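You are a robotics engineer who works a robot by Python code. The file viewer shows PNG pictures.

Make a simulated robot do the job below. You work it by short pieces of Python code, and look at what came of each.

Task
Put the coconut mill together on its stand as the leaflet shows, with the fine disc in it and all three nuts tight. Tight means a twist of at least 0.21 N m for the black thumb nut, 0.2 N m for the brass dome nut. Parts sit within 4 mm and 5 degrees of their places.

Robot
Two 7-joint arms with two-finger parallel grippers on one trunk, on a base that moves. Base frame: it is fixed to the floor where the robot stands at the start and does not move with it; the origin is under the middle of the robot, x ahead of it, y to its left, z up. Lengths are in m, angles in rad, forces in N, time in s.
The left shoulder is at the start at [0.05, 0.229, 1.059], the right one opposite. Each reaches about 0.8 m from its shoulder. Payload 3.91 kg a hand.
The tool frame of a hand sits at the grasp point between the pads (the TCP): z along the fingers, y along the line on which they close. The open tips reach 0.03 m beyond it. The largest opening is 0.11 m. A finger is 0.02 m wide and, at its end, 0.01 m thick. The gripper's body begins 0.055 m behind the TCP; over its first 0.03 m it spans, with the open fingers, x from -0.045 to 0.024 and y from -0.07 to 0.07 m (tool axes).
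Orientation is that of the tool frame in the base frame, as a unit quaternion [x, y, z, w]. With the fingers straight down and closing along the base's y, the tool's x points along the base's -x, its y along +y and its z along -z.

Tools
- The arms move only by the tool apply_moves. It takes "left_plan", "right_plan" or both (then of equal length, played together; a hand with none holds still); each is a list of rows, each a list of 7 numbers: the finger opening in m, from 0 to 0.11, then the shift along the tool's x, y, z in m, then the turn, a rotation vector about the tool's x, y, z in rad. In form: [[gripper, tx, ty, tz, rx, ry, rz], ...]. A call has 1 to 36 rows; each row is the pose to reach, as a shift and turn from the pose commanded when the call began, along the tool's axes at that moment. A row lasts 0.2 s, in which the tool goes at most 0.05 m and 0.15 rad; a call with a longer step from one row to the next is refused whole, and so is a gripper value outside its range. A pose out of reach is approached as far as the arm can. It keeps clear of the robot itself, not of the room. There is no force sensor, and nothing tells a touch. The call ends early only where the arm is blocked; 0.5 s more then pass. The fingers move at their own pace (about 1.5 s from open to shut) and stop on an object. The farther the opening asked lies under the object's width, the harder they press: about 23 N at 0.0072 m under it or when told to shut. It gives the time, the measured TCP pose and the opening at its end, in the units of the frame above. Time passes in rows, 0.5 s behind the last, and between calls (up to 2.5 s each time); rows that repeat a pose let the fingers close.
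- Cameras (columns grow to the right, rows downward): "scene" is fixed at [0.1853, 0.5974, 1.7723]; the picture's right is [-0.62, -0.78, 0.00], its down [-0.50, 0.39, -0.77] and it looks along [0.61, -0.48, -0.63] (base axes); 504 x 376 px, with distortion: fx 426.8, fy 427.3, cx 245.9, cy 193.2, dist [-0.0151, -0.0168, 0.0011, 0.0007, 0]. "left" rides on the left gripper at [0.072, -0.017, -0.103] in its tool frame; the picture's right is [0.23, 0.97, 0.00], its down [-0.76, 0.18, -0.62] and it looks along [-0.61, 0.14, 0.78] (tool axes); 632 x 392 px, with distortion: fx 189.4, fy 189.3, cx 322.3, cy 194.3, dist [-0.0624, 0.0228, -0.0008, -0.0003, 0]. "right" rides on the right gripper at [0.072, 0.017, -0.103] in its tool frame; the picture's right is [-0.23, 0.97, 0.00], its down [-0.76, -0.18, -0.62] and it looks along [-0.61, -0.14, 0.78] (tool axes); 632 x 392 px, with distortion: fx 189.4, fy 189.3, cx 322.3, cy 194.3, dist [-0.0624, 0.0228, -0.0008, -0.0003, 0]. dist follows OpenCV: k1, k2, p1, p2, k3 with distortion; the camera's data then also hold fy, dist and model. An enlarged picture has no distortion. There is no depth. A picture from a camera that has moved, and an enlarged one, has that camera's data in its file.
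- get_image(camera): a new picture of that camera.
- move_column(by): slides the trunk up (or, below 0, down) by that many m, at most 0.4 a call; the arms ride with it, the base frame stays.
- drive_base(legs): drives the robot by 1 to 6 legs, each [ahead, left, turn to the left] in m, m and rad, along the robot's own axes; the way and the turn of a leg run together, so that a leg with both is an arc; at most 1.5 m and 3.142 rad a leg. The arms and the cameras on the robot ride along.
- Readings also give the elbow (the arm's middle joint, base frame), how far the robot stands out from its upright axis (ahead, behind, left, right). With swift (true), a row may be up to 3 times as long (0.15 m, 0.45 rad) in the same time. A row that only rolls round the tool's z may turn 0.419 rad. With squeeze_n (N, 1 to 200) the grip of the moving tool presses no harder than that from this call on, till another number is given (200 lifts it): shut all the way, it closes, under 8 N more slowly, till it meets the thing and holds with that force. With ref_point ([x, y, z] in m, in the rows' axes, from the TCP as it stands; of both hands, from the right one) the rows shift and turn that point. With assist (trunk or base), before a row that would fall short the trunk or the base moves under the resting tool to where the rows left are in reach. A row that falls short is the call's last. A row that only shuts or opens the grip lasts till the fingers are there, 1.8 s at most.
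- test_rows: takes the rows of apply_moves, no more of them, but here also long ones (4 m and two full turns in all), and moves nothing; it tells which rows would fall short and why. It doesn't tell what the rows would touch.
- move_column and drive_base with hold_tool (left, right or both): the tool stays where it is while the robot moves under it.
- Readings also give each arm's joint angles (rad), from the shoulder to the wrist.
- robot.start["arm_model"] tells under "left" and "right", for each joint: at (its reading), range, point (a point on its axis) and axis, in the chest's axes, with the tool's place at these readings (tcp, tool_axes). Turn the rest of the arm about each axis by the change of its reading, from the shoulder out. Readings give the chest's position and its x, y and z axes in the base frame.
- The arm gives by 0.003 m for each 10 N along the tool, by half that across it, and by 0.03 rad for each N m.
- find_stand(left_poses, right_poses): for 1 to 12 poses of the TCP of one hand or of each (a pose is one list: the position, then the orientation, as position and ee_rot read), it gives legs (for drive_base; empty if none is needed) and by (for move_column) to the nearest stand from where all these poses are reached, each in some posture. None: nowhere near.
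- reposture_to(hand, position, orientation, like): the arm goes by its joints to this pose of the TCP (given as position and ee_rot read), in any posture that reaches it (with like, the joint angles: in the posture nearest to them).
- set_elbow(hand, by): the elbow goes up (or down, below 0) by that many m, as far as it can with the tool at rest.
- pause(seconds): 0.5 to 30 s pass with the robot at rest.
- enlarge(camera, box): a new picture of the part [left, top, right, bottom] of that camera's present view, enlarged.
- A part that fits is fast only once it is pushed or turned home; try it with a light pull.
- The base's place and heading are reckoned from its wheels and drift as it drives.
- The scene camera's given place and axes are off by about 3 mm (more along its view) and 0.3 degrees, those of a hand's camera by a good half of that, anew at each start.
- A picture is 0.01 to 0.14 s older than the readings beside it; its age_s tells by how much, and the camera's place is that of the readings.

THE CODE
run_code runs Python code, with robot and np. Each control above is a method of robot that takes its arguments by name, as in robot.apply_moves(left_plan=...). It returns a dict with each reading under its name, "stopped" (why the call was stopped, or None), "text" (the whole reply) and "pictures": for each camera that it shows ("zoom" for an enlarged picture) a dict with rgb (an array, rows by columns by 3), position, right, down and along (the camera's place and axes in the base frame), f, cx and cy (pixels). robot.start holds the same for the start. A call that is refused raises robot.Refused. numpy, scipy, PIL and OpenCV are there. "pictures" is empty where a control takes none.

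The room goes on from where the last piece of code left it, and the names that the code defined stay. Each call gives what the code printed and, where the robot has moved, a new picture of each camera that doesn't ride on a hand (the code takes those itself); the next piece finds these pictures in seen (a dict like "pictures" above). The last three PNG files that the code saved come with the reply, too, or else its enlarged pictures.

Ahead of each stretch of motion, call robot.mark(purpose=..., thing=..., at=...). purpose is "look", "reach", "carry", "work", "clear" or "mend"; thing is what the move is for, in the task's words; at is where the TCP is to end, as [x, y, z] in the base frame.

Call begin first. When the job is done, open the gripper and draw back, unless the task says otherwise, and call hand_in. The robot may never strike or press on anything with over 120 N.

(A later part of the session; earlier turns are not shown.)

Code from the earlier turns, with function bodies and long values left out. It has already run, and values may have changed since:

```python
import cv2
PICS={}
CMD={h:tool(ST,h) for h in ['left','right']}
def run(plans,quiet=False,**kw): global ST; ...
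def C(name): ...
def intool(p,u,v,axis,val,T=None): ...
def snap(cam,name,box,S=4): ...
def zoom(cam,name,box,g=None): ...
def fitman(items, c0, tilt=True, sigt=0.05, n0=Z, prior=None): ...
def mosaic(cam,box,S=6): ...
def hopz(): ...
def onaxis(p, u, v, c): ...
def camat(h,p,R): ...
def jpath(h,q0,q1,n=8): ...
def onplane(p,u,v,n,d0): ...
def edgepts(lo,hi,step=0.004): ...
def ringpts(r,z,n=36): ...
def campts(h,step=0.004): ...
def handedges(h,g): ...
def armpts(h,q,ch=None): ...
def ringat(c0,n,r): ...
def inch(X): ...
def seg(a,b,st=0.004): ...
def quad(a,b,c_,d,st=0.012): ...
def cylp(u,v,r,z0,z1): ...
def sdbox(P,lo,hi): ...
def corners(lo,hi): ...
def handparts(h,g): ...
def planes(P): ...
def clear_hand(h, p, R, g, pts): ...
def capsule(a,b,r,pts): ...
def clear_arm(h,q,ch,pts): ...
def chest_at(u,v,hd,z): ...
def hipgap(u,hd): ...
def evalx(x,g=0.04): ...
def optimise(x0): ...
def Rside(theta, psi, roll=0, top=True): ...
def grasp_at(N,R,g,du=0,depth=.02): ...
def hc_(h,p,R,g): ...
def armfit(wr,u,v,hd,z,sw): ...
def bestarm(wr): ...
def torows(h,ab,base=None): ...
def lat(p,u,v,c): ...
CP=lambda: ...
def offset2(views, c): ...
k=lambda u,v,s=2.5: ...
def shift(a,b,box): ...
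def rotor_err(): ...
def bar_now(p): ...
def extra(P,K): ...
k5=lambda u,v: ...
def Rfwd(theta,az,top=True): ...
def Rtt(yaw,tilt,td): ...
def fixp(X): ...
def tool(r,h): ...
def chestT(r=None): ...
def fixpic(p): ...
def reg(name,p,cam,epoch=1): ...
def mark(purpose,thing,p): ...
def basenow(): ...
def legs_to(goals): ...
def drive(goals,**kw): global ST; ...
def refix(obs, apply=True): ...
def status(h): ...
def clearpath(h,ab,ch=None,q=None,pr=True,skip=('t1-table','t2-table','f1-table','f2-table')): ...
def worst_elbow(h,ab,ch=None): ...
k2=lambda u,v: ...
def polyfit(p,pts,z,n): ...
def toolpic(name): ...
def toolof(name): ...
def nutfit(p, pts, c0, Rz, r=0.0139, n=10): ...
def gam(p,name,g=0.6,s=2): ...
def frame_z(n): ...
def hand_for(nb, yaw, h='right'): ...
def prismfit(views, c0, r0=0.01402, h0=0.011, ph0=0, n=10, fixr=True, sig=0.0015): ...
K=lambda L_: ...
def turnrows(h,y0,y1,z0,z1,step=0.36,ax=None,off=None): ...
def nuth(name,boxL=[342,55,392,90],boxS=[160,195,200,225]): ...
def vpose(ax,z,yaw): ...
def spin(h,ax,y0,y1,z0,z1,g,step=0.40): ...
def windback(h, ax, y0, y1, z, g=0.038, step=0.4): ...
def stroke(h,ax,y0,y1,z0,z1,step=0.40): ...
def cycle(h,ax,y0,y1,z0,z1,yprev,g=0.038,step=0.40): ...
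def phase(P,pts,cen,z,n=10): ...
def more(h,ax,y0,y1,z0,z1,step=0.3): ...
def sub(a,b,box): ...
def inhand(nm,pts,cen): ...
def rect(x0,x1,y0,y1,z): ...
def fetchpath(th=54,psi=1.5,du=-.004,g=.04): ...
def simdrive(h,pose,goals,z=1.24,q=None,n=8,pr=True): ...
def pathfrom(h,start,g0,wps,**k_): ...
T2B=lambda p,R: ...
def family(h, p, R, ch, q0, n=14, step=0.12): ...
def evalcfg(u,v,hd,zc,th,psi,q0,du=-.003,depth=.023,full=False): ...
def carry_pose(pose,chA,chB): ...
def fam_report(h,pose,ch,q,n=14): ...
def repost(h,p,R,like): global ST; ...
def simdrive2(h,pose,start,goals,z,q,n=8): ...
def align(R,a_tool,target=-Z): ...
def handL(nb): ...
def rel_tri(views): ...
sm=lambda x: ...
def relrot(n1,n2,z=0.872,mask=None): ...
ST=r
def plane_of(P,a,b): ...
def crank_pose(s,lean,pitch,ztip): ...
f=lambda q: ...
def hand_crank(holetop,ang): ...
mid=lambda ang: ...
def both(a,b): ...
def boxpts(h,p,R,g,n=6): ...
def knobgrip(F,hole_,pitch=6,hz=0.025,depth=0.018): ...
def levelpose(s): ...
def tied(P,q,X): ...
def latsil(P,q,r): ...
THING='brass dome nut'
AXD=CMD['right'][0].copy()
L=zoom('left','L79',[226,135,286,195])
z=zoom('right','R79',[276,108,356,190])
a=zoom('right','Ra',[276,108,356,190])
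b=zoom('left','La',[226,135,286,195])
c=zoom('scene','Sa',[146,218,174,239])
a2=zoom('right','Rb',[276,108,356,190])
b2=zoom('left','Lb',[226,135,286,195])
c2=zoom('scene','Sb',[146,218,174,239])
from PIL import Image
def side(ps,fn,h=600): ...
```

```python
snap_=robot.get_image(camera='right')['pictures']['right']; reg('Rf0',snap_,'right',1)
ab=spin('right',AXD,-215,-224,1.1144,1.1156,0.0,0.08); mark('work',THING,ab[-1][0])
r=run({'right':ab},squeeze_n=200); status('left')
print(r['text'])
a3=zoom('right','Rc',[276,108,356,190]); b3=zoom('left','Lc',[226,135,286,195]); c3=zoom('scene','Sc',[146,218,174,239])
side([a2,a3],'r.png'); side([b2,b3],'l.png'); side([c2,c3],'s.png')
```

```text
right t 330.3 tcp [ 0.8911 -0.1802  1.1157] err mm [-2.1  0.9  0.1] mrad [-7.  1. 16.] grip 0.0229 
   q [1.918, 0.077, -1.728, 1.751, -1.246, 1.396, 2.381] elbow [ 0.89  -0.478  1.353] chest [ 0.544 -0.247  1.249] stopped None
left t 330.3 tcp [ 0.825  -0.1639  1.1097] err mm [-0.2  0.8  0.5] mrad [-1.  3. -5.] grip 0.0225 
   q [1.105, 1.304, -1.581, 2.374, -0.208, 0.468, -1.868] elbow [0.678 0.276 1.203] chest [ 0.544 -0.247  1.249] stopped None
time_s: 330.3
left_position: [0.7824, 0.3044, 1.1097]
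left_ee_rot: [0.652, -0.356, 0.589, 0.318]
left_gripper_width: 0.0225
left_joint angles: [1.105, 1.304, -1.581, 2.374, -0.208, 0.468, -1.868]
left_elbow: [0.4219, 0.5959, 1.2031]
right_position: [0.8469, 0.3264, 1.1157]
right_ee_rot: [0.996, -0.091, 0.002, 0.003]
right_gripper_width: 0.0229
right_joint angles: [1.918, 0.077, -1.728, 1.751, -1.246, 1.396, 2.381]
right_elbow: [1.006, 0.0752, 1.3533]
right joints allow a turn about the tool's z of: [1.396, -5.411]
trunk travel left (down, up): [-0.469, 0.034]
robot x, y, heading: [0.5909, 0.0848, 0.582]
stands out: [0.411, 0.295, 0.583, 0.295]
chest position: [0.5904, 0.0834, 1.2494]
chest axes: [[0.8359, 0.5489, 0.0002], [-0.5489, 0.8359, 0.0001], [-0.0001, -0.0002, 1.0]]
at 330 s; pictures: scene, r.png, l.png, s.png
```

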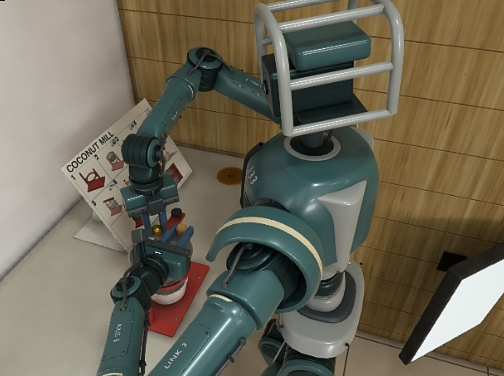

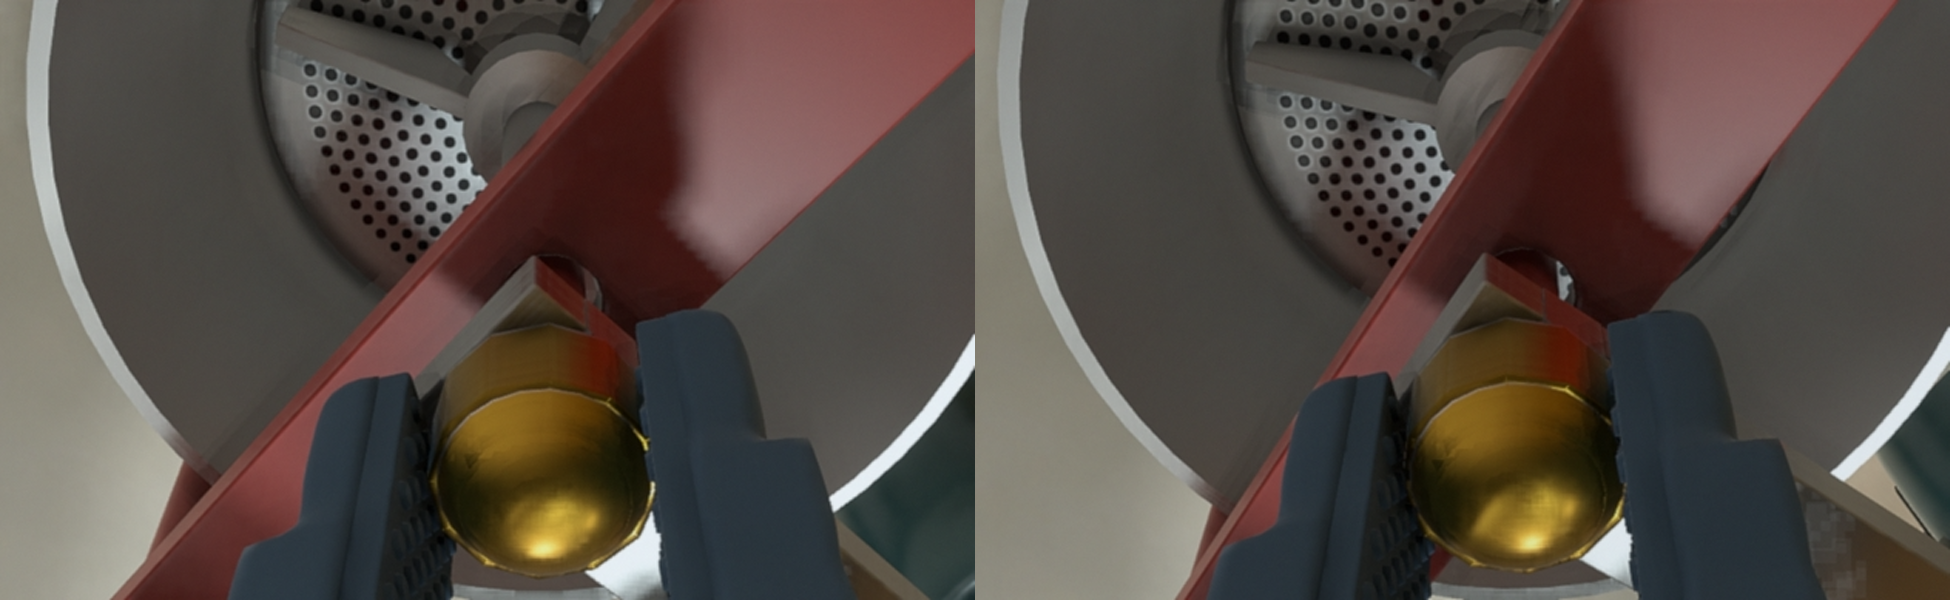

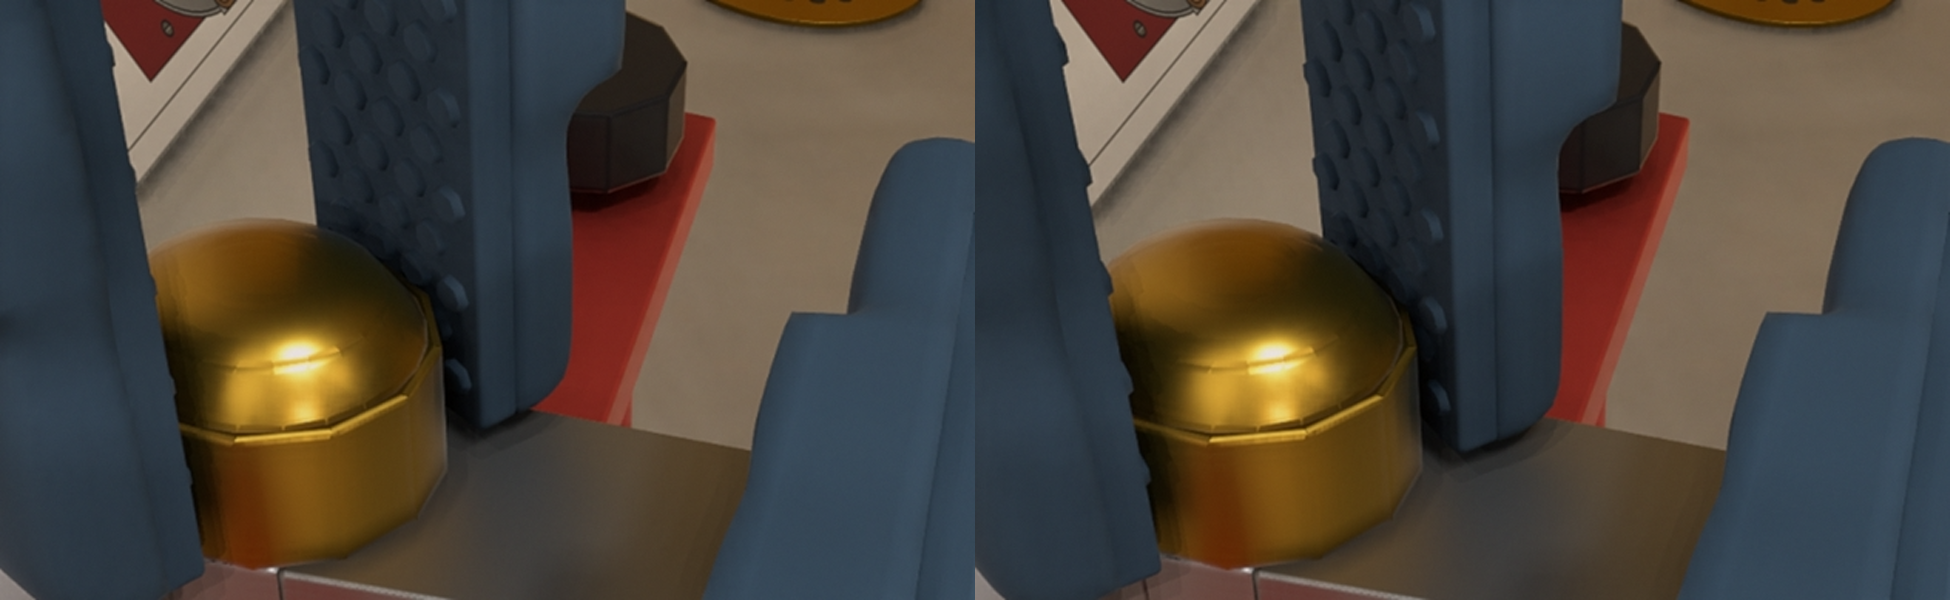

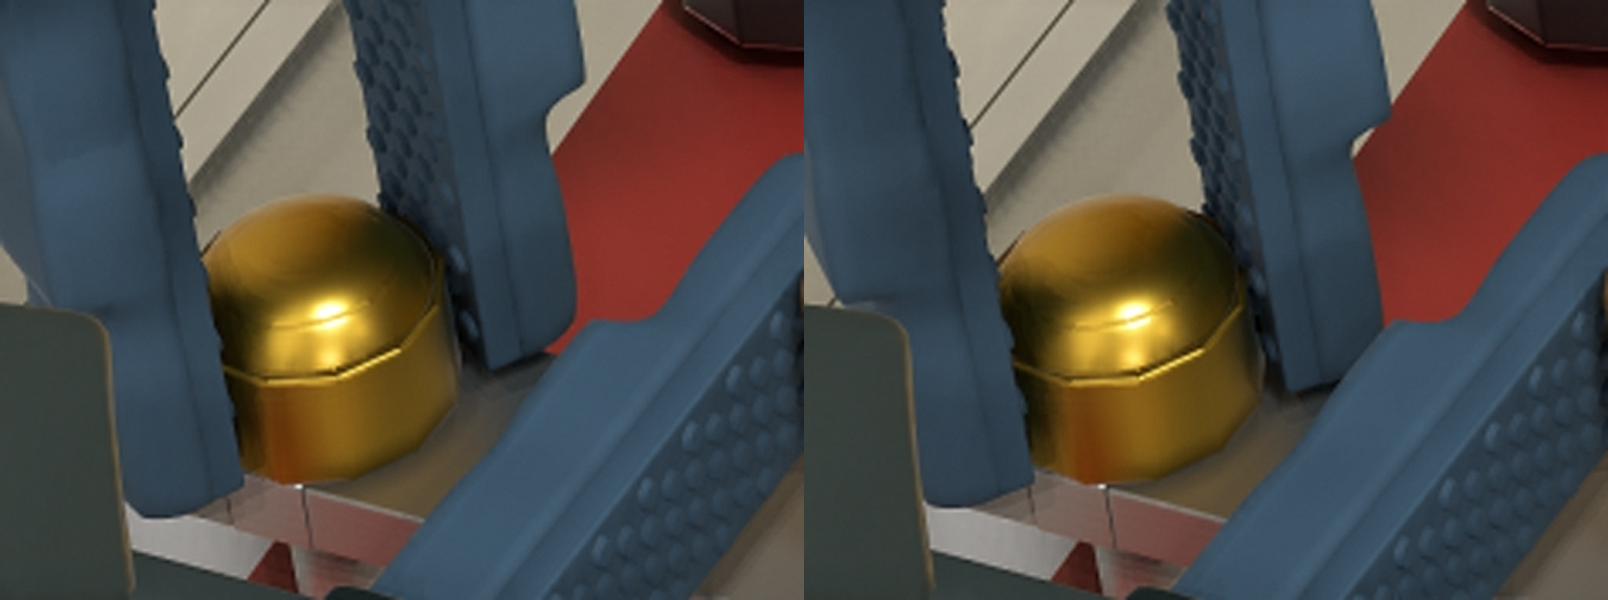

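```python
p=robot.get_image(camera='right')['pictures']['right']; reg('Rf1',p,'right',1)
p=robot.get_image(camera='left')['pictures']['left']; reg('Lf1',p,'left',1)
q0=np.array(ST['right_joint angles']); ql0=np.array(ST['left_joint angles'])
mark('clear','brass dome nut',CMD['right'][0])
r=run({'right':[(*CMD['right'],0.04)]}); status('left')
print('dq right',(np.array(ST['right_joint angles'])-q0).round(3),'dq left',(np.array(ST['left_joint angles'])-ql0).round(3))
p=robot.get_image(camera='right')['pictures']['right']; reg('Rf2',p,'right',1)
p=robot.get_image(camera='left')['pictures']['left']; reg('Lf2',p,'left',1)
a4=zoom('right','Rd',[276,108,356,190]); b4=zoom('left','Ld',[226,135,286,195]); c4=zoom('scene','Sd',[146,218,174,239])
side([a3,a4],'r.png'); side([b3,b4],'l.png'); side([c3,c4],'s.png')
```

```text
right t 330.8 tcp [ 0.8938 -0.18    1.1178] err mm [0.6 1.1 2.2] mrad [1. 2. 0.] grip 0.0398 
   q [1.918, 0.08, -1.724, 1.747, -1.244, 1.395, 2.391] elbow [ 0.89  -0.476  1.354] chest [ 0.544 -0.246  1.249] stopped None
left t 330.8 tcp [ 0.8249 -0.1642  1.1096] err mm [-0.2  0.5  0.4] mrad [-1.  1. -3.] grip 0.0225 
   q [1.105, 1.304, -1.581, 2.375, -0.208, 0.463, -1.869] elbow [0.678 0.276 1.203] chest [ 0.544 -0.246  1.249] stopped None
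dq right [ 0.     0.003  0.004 -0.004  0.002 -0.001  0.01 ] dq left [ 0.     0.     0.     0.001  0.    -0.005 -0.001]
at 331 s; pictures: scene, r.png, l.png, s.png
```

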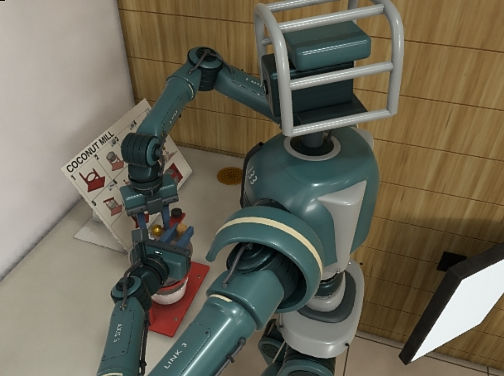

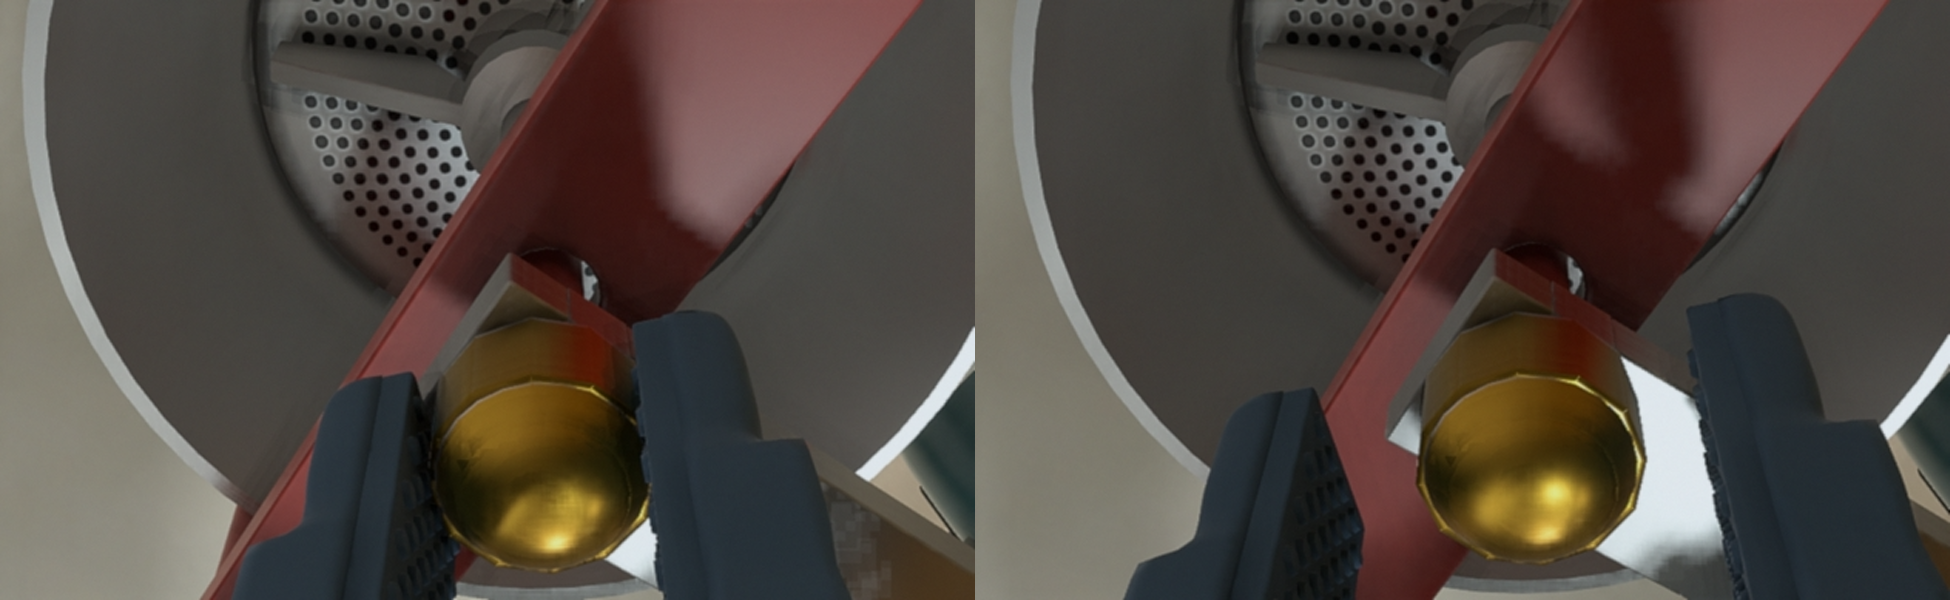

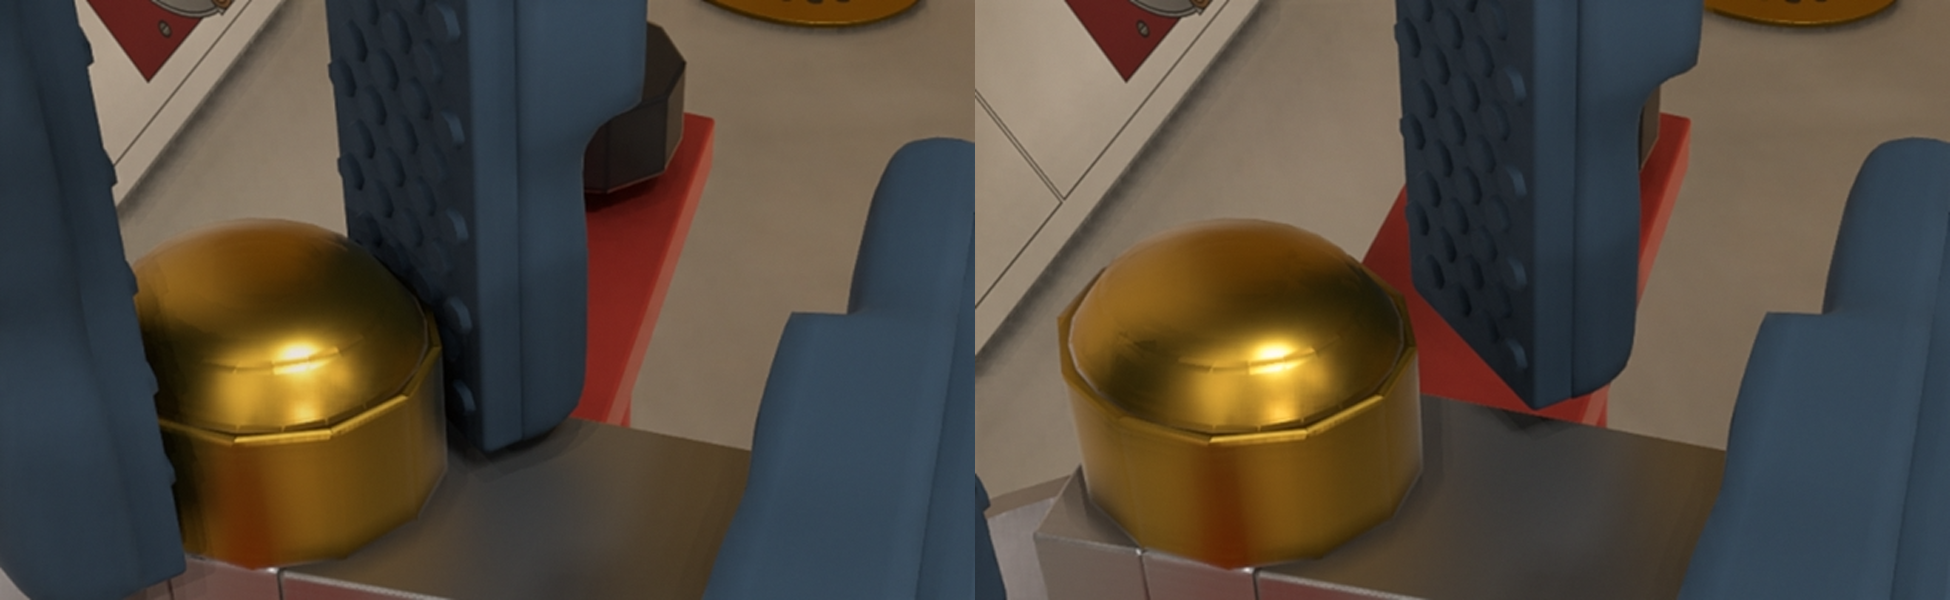

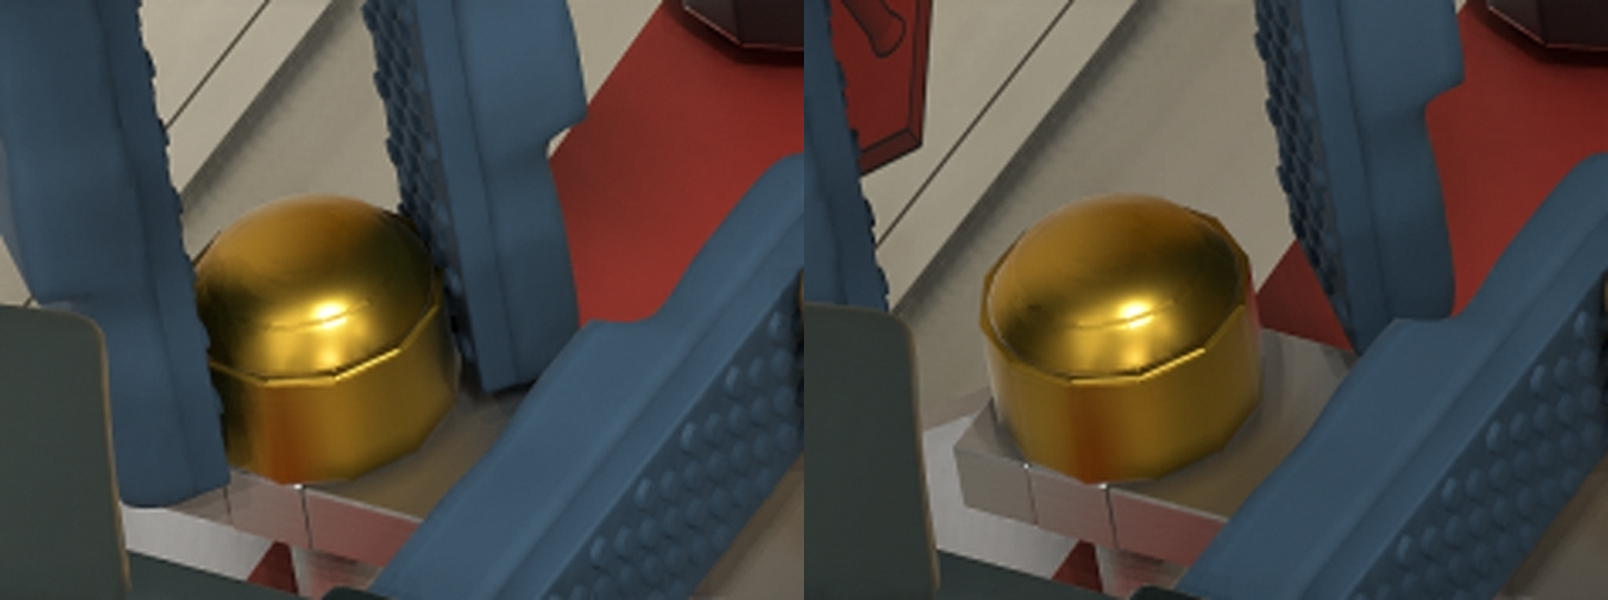

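```python
def flow(n1,n2,maskfn=None):
    A,B=C(n1),C(n2); g=lambda p:cv2.cvtColor(np.asarray(p['rgb']).astype(np.uint8),cv2.COLOR_RGB2GRAY)
    ga,gb=g(A),g(B); p0=cv2.goodFeaturesToTrack(ga,400,0.01,6); p1,st,_=cv2.calcOpticalFlowPyrLK(ga,gb,p0,None,winSize=(15,15),maxLevel=2)
    p0,p1=p0[st==1],p1[st==1]
    im=cv2.resize(np.asarray(A['rgb']).astype(np.uint8),None,fx=3,fy=3,interpolation=cv2.INTER_CUBIC).copy()
    for a,b in zip(p0,p1):
        d=(b-a)
        if np.hypot(*d)<6:
            cv2.circle(im,tuple((a*3).astype(int)),2,(0,255,0),-1); cv2.line(im,tuple((a*3).astype(int)),tuple((a*3+d*30).astype(int)),(255,255,0),1)
    return im,p0,p1
im,p0,p1=flow('Rf1','Rf2'); Image.fromarray(im).save('fr.png')
im,pl0,pl1=flow('Lf1','Lf2'); Image.fromarray(im).save('fl.png')
try: print(relrot('Rf1','Rf2'))
except Exception as e: print(e)
```

```text
(np.float64(-0.02373312664343255), 6, 275)
at 331 s; pictures: fr.png, fl.png
```

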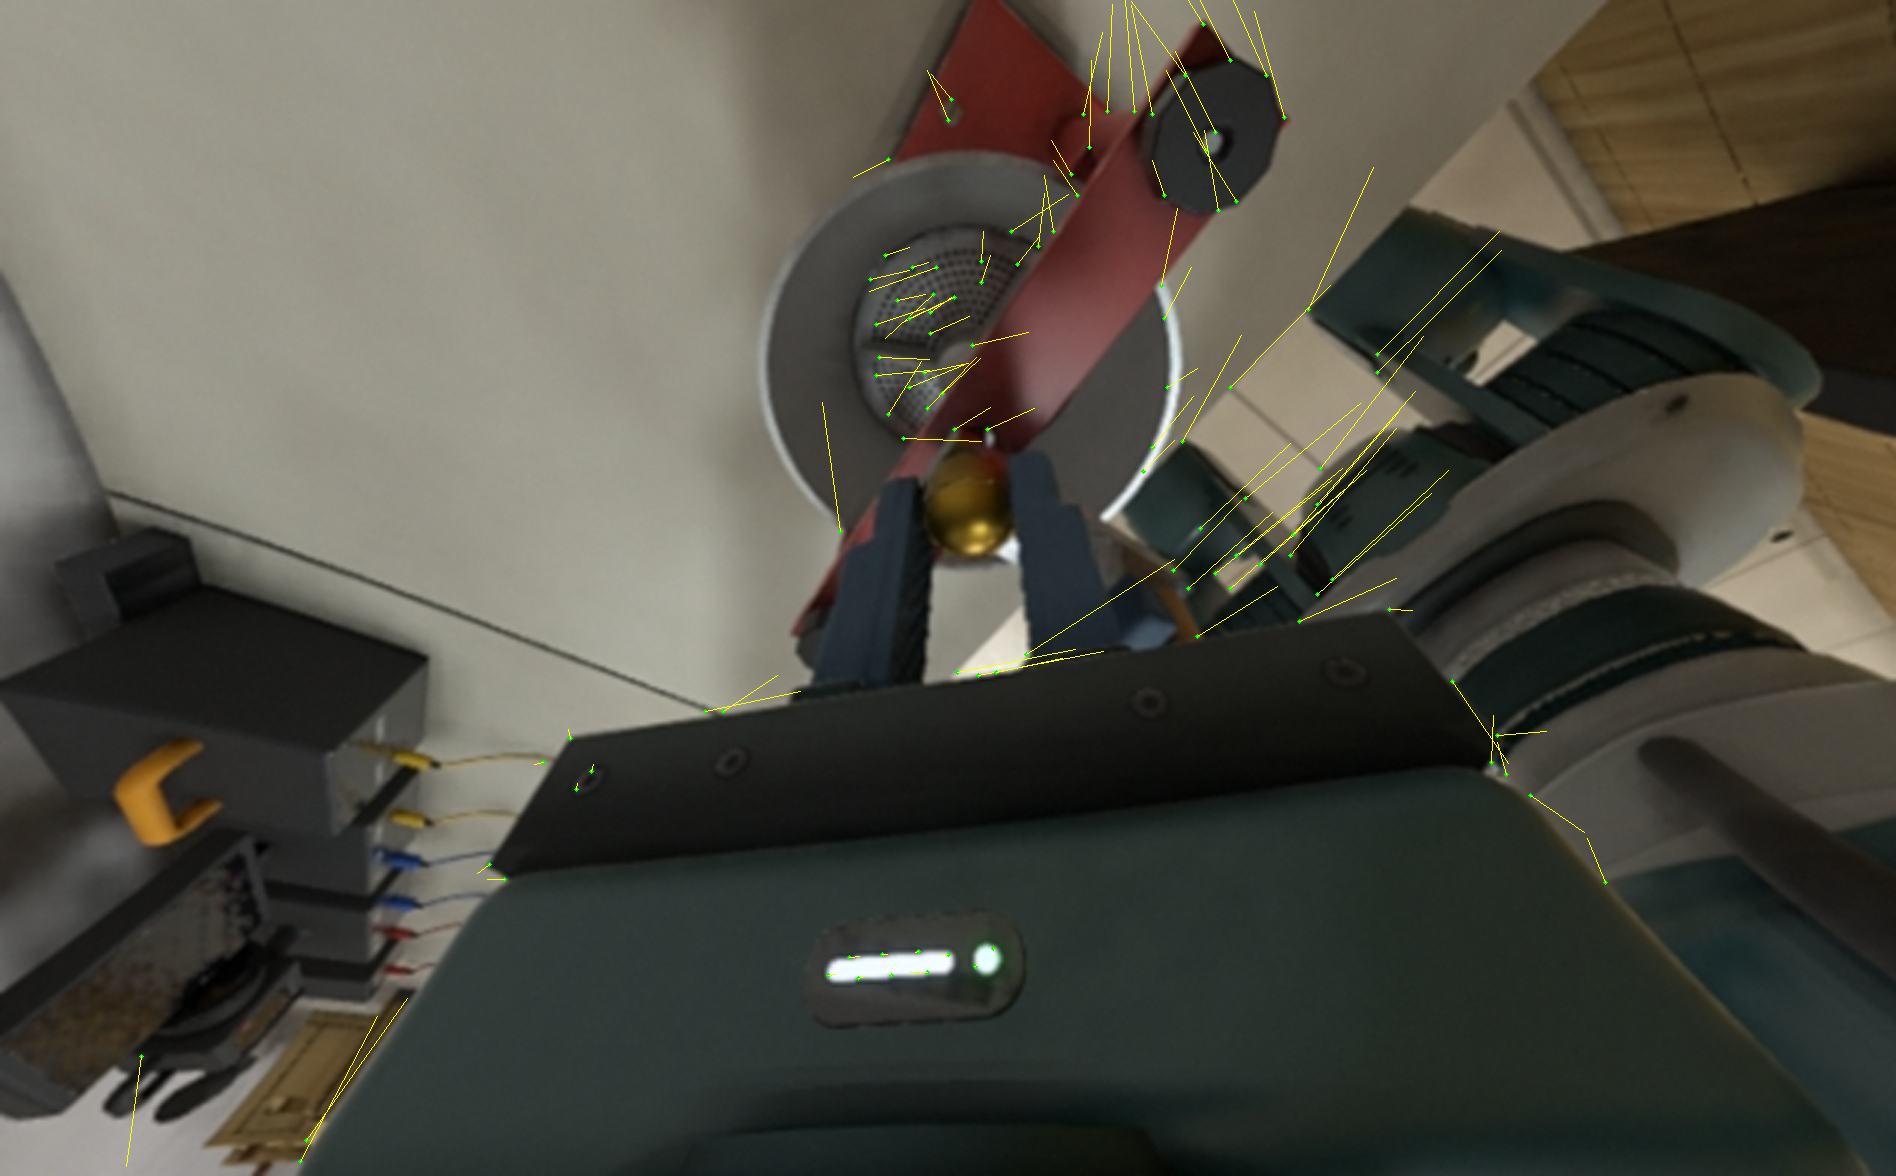

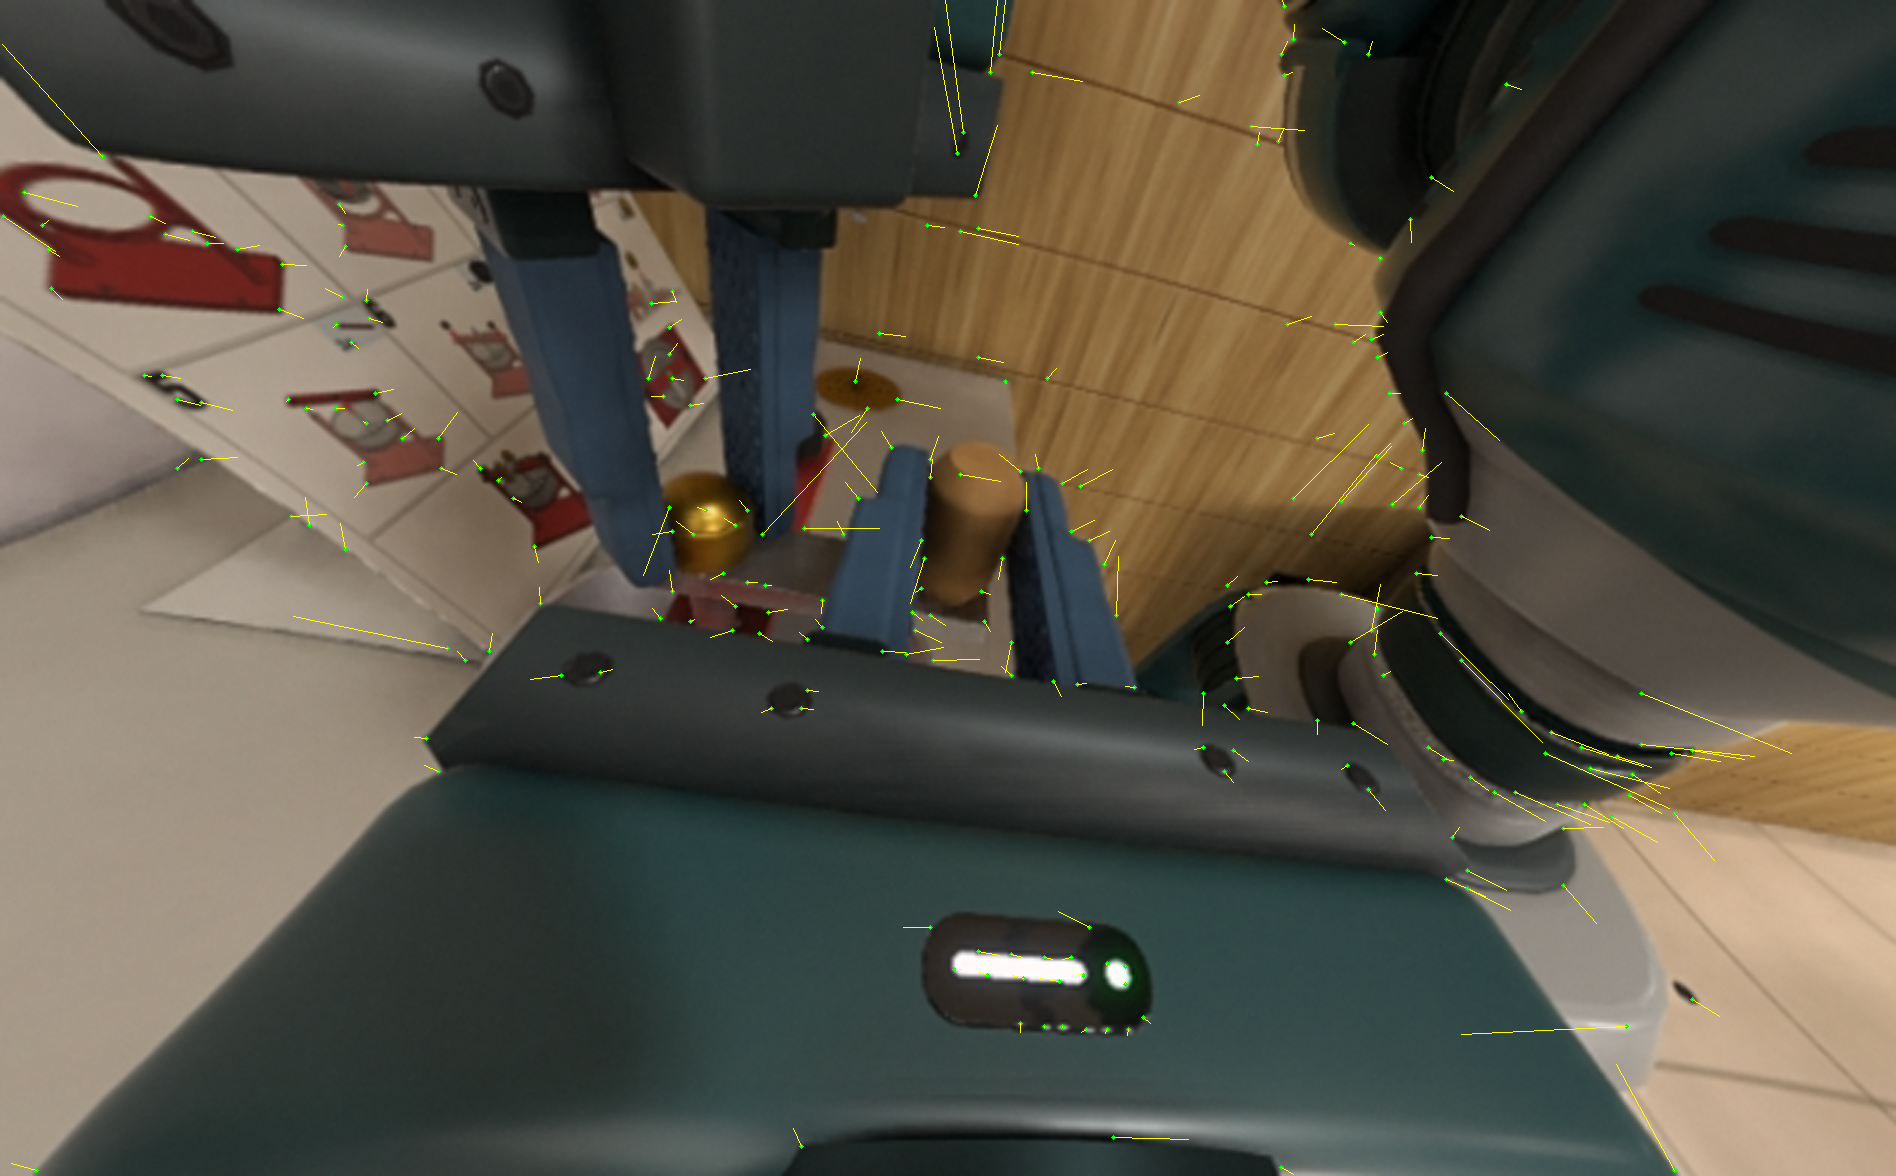

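```python
print([k for k in PICS][-40:])
for n in ('Lc','Sc','Ld','Sd','Rc'):
    print(n,np.asarray(PICS[n]['rgb']).shape)
Image.fromarray(np.asarray(PICS['Lc']['rgb']).astype(np.uint8)).resize((1264,1264*PICS['Lc']['rgb'].shape[0]//PICS['Lc']['rgb'].shape[1]),Image.BICUBIC).save('lc.png')
im=np.asarray(PICS['Sc']['rgb']).astype(np.uint8); Image.fromarray(cv2.resize(im,None,fx=2,fy=2,interpolation=cv2.INTER_CUBIC)).save('sc.png')
im=np.asarray(PICS['Lc']['rgb']).astype(np.uint8); Image.fromarray(cv2.resize(im,None,fx=2,fy=2,interpolation=cv2.INTER_CUBIC)).save('lc.png')
```

```text
['S71', 'L72', 'S72', 'R72', 'L73', 'S73', 'R73', 'L74', 'S74', 'R74', 'S75a', 'L75', 'S75', 'R75', 'L76', 'S76', 'R76', 'L77', 'R77', 'L78', 'R78', 'L79', 'R79', 'Ra', 'La', 'Sa', 'Rb', 'Lb', 'Sb', 'Rf0', 'Rc', 'Lc', 'Sc', 'Rf1', 'Lf1', 'Rf2', 'Lf2', 'Rd', 'Ld', 'Sd']
Lc (389, 632, 3)
Sc (376, 504, 3)
Ld (389, 632, 3)
Sd (376, 504, 3)
Rc (389, 632, 3)
at 331 s; pictures: sc.png, lc.png
```

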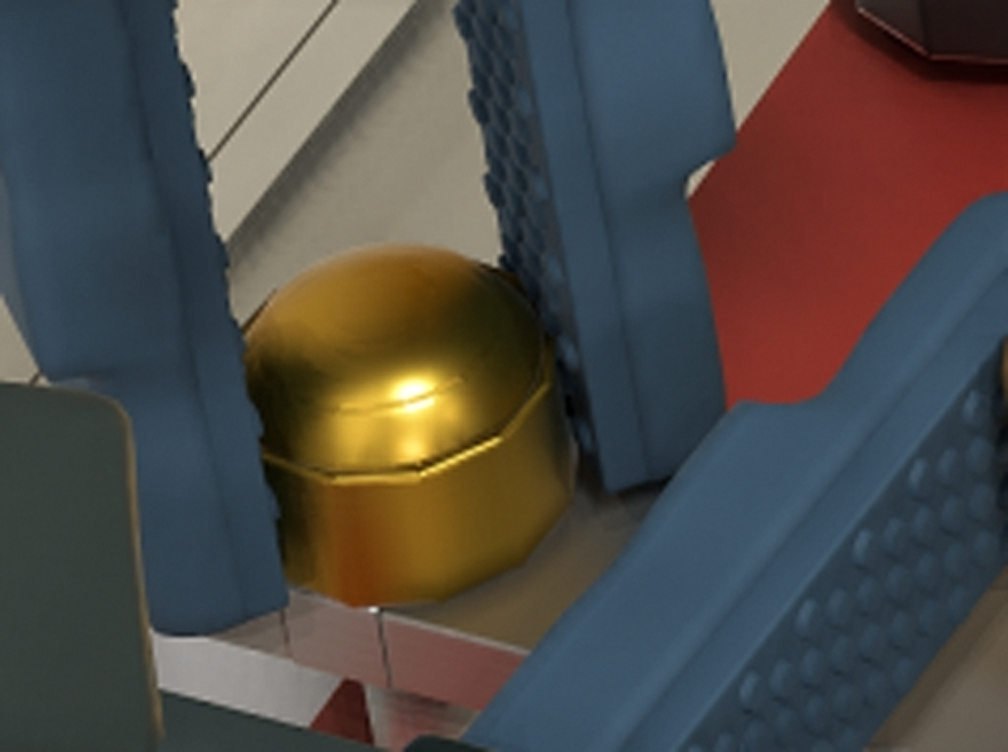

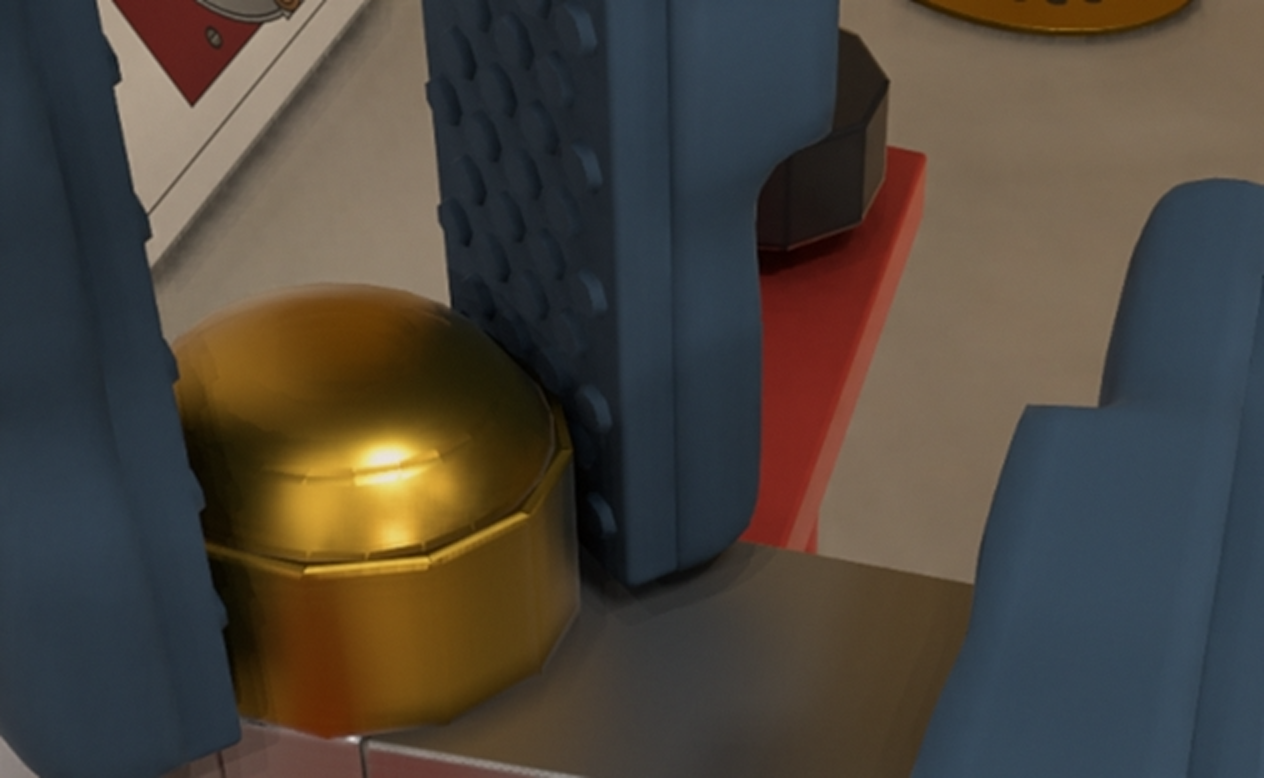

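```python
p0,R0=CMD['right']
mark('work','brass dome nut',p0)
r=run({'right':[(p0,R0,0.0)]}); qg=np.array(ST['right_joint angles'])
b5=zoom('left','Le',[226,135,286,195]); a5=zoom('right','Re',[276,108,356,190])
ab=spin('right',AXD,-224,-233,1.1156,1.1156,0.0,0.08)
r=run({'right':ab}); status('left')
a6=zoom('right','Rg',[276,108,356,190]); b6=zoom('left','Lg',[226,135,286,195]); c6=zoom('scene','Sg',[146,218,174,239])
side([a5,a6],'r.png'); side([b5,b6],'l.png'); side([c4,c6],'s.png')
```

```text
right t 331.6 tcp [ 0.8929 -0.1797  1.1162] err mm [-0.3  1.4  0.6] mrad [-0.  3.  0.] grip 0.0227 
   q [1.92, 0.08, -1.724, 1.749, -1.243, 1.395, 2.393] elbow [ 0.89  -0.477  1.353] chest [ 0.544 -0.247  1.249] stopped None
right t 332.6 tcp [ 0.8932 -0.1802  1.116 ] err mm [-0.   0.9  0.4] mrad [-5.  7.  8.] grip 0.0232 
   q [1.932, 0.079, -1.738, 1.747, -1.229, 1.386, 2.534] elbow [ 0.885 -0.478  1.357] chest [ 0.544 -0.246  1.249] stopped None
left t 332.6 tcp [ 0.8268 -0.1631  1.1103] err mm [1.7 1.6 1.1] mrad [-0.  2. -6.] grip 0.0227 
   q [1.105, 1.304, -1.581, 2.374, -0.208, 0.468, -1.868] elbow [0.678 0.276 1.203] chest [ 0.544 -0.246  1.249] stopped None
at 333 s; pictures: scene, r.png, l.png, s.png
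```

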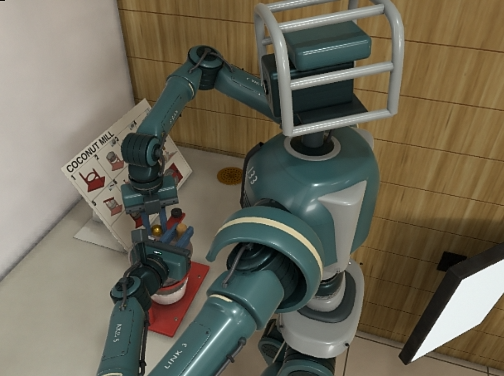

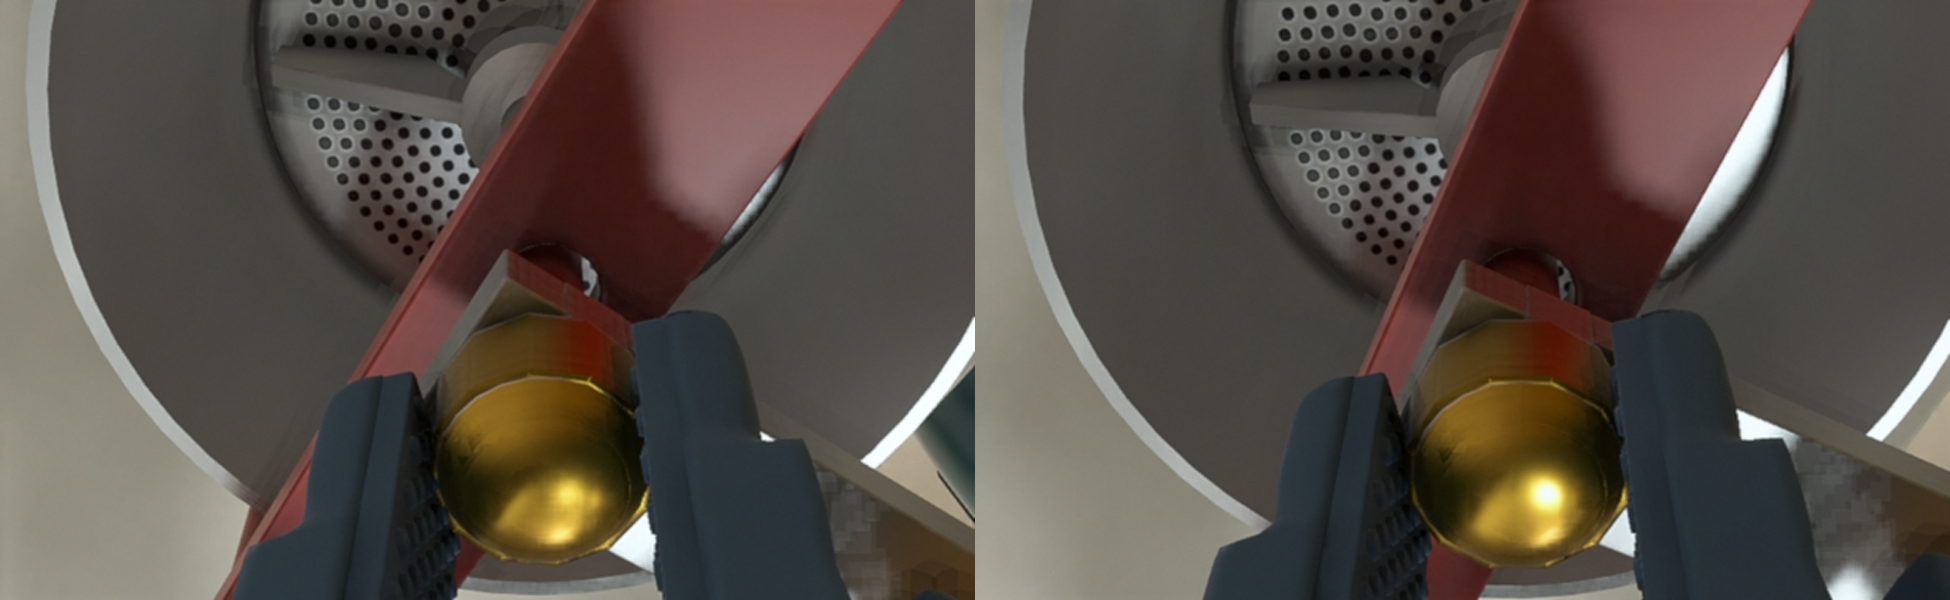

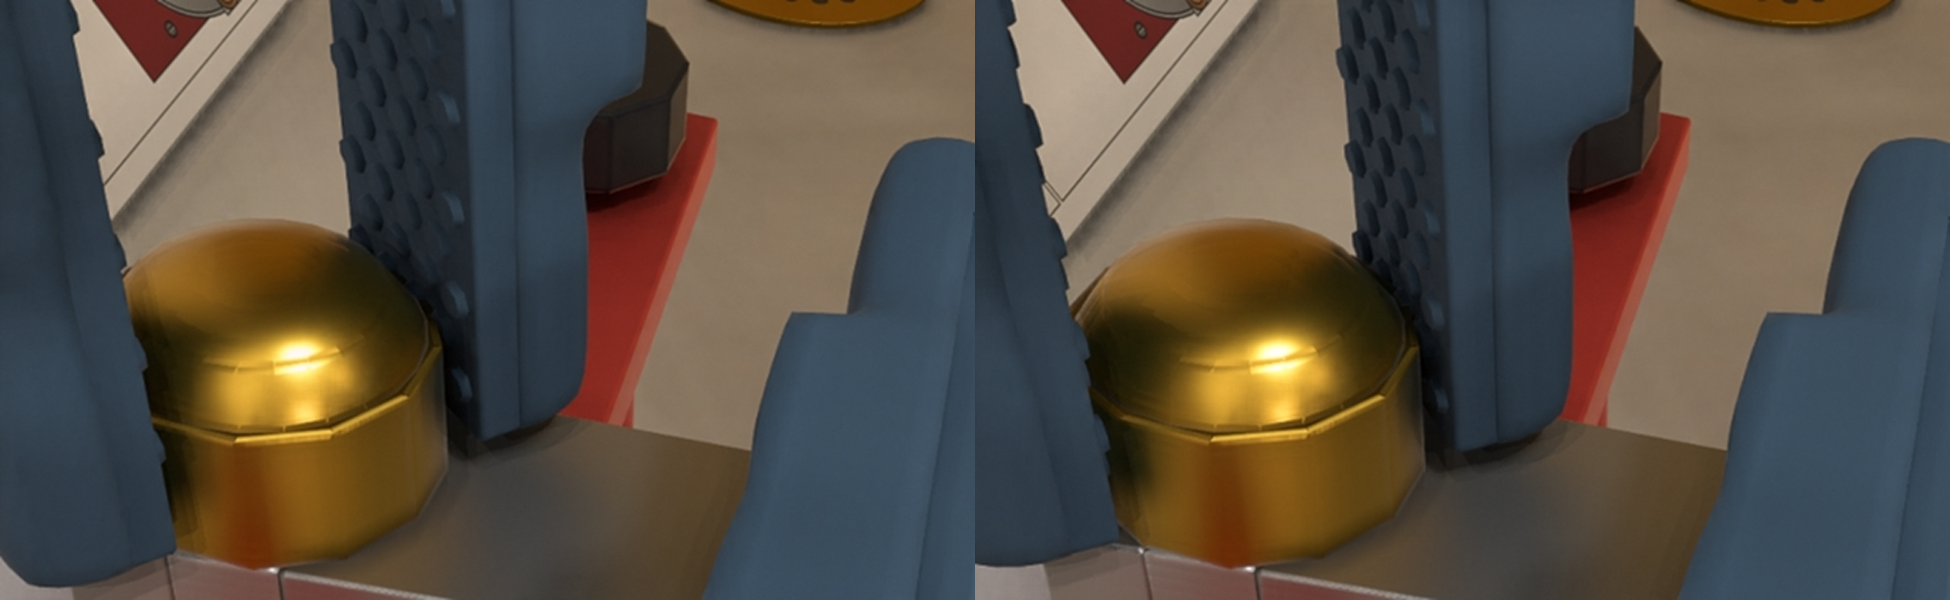

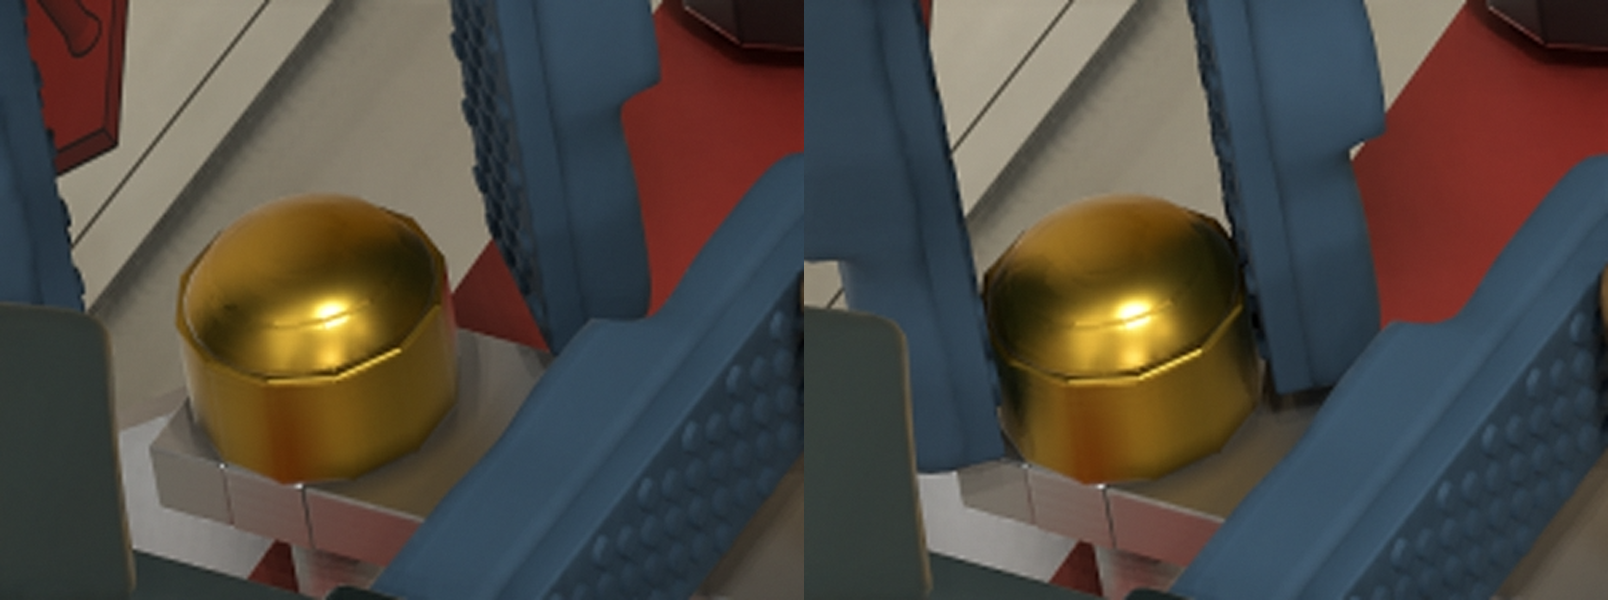

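```python
p=robot.get_image(camera='right')['pictures']['right']; reg('Rf3',p,'right',1)
zA=zoom('right','Rz1',[0,140,160,300]); zB=zoom('right','Rz2',[480,0,632,120]); zC=zoom('right','Rz3',[260,0,440,140])
q0=np.array(ST['right_joint angles']); ql0=np.array(ST['left_joint angles'])
mark('clear','brass dome nut',CMD['right'][0])
r=run({'right':[(*CMD['right'],0.04)]}); status('left')
print('dq right',(np.array(ST['right_joint angles'])-q0).round(3),'dq left',(np.array(ST['left_joint angles'])-ql0).round(3))
p=robot.get_image(camera='right')['pictures']['right']; reg('Rf4',p,'right',1)
zA2=zoom('right','Rz1b',[0,140,160,300]); zB2=zoom('right','Rz2b',[480,0,632,120]); zC2=zoom('right','Rz3b',[260,0,440,140])
b7=zoom('left','Lh',[226,135,286,195]); c7=zoom('scene','Sh',[146,218,174,239])
side([zA,zA2,zB,zB2],'r.png',400); side([b6,b7],'l.png'); side([c6,c7],'s.png')
```

```text
right t 333.1 tcp [ 0.8928 -0.181   1.1171] err mm [-0.4  0.1  1.5] mrad [-3. -3. -2.] grip 0.0404 
   q [1.936, 0.077, -1.74, 1.751, -1.236, 1.379, 2.548] elbow [ 0.89  -0.475  1.357] chest [ 0.544 -0.246  1.249] stopped None
left t 333.1 tcp [ 0.8266 -0.1634  1.1103] err mm [1.4 1.3 1.1] mrad [ 1.  1. -5.] grip 0.0227 
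   q [1.105, 1.304, -1.581, 2.377, -0.209, 0.461, -1.869] elbow [0.678 0.275 1.202] chest [ 0.544 -0.246  1.249] stopped None
dq right [ 0.004 -0.002 -0.002  0.004 -0.007 -0.007  0.014] dq left [ 0.     0.     0.     0.003 -0.001 -0.007 -0.001]
at 333 s; pictures: scene, l.png, s.png
```

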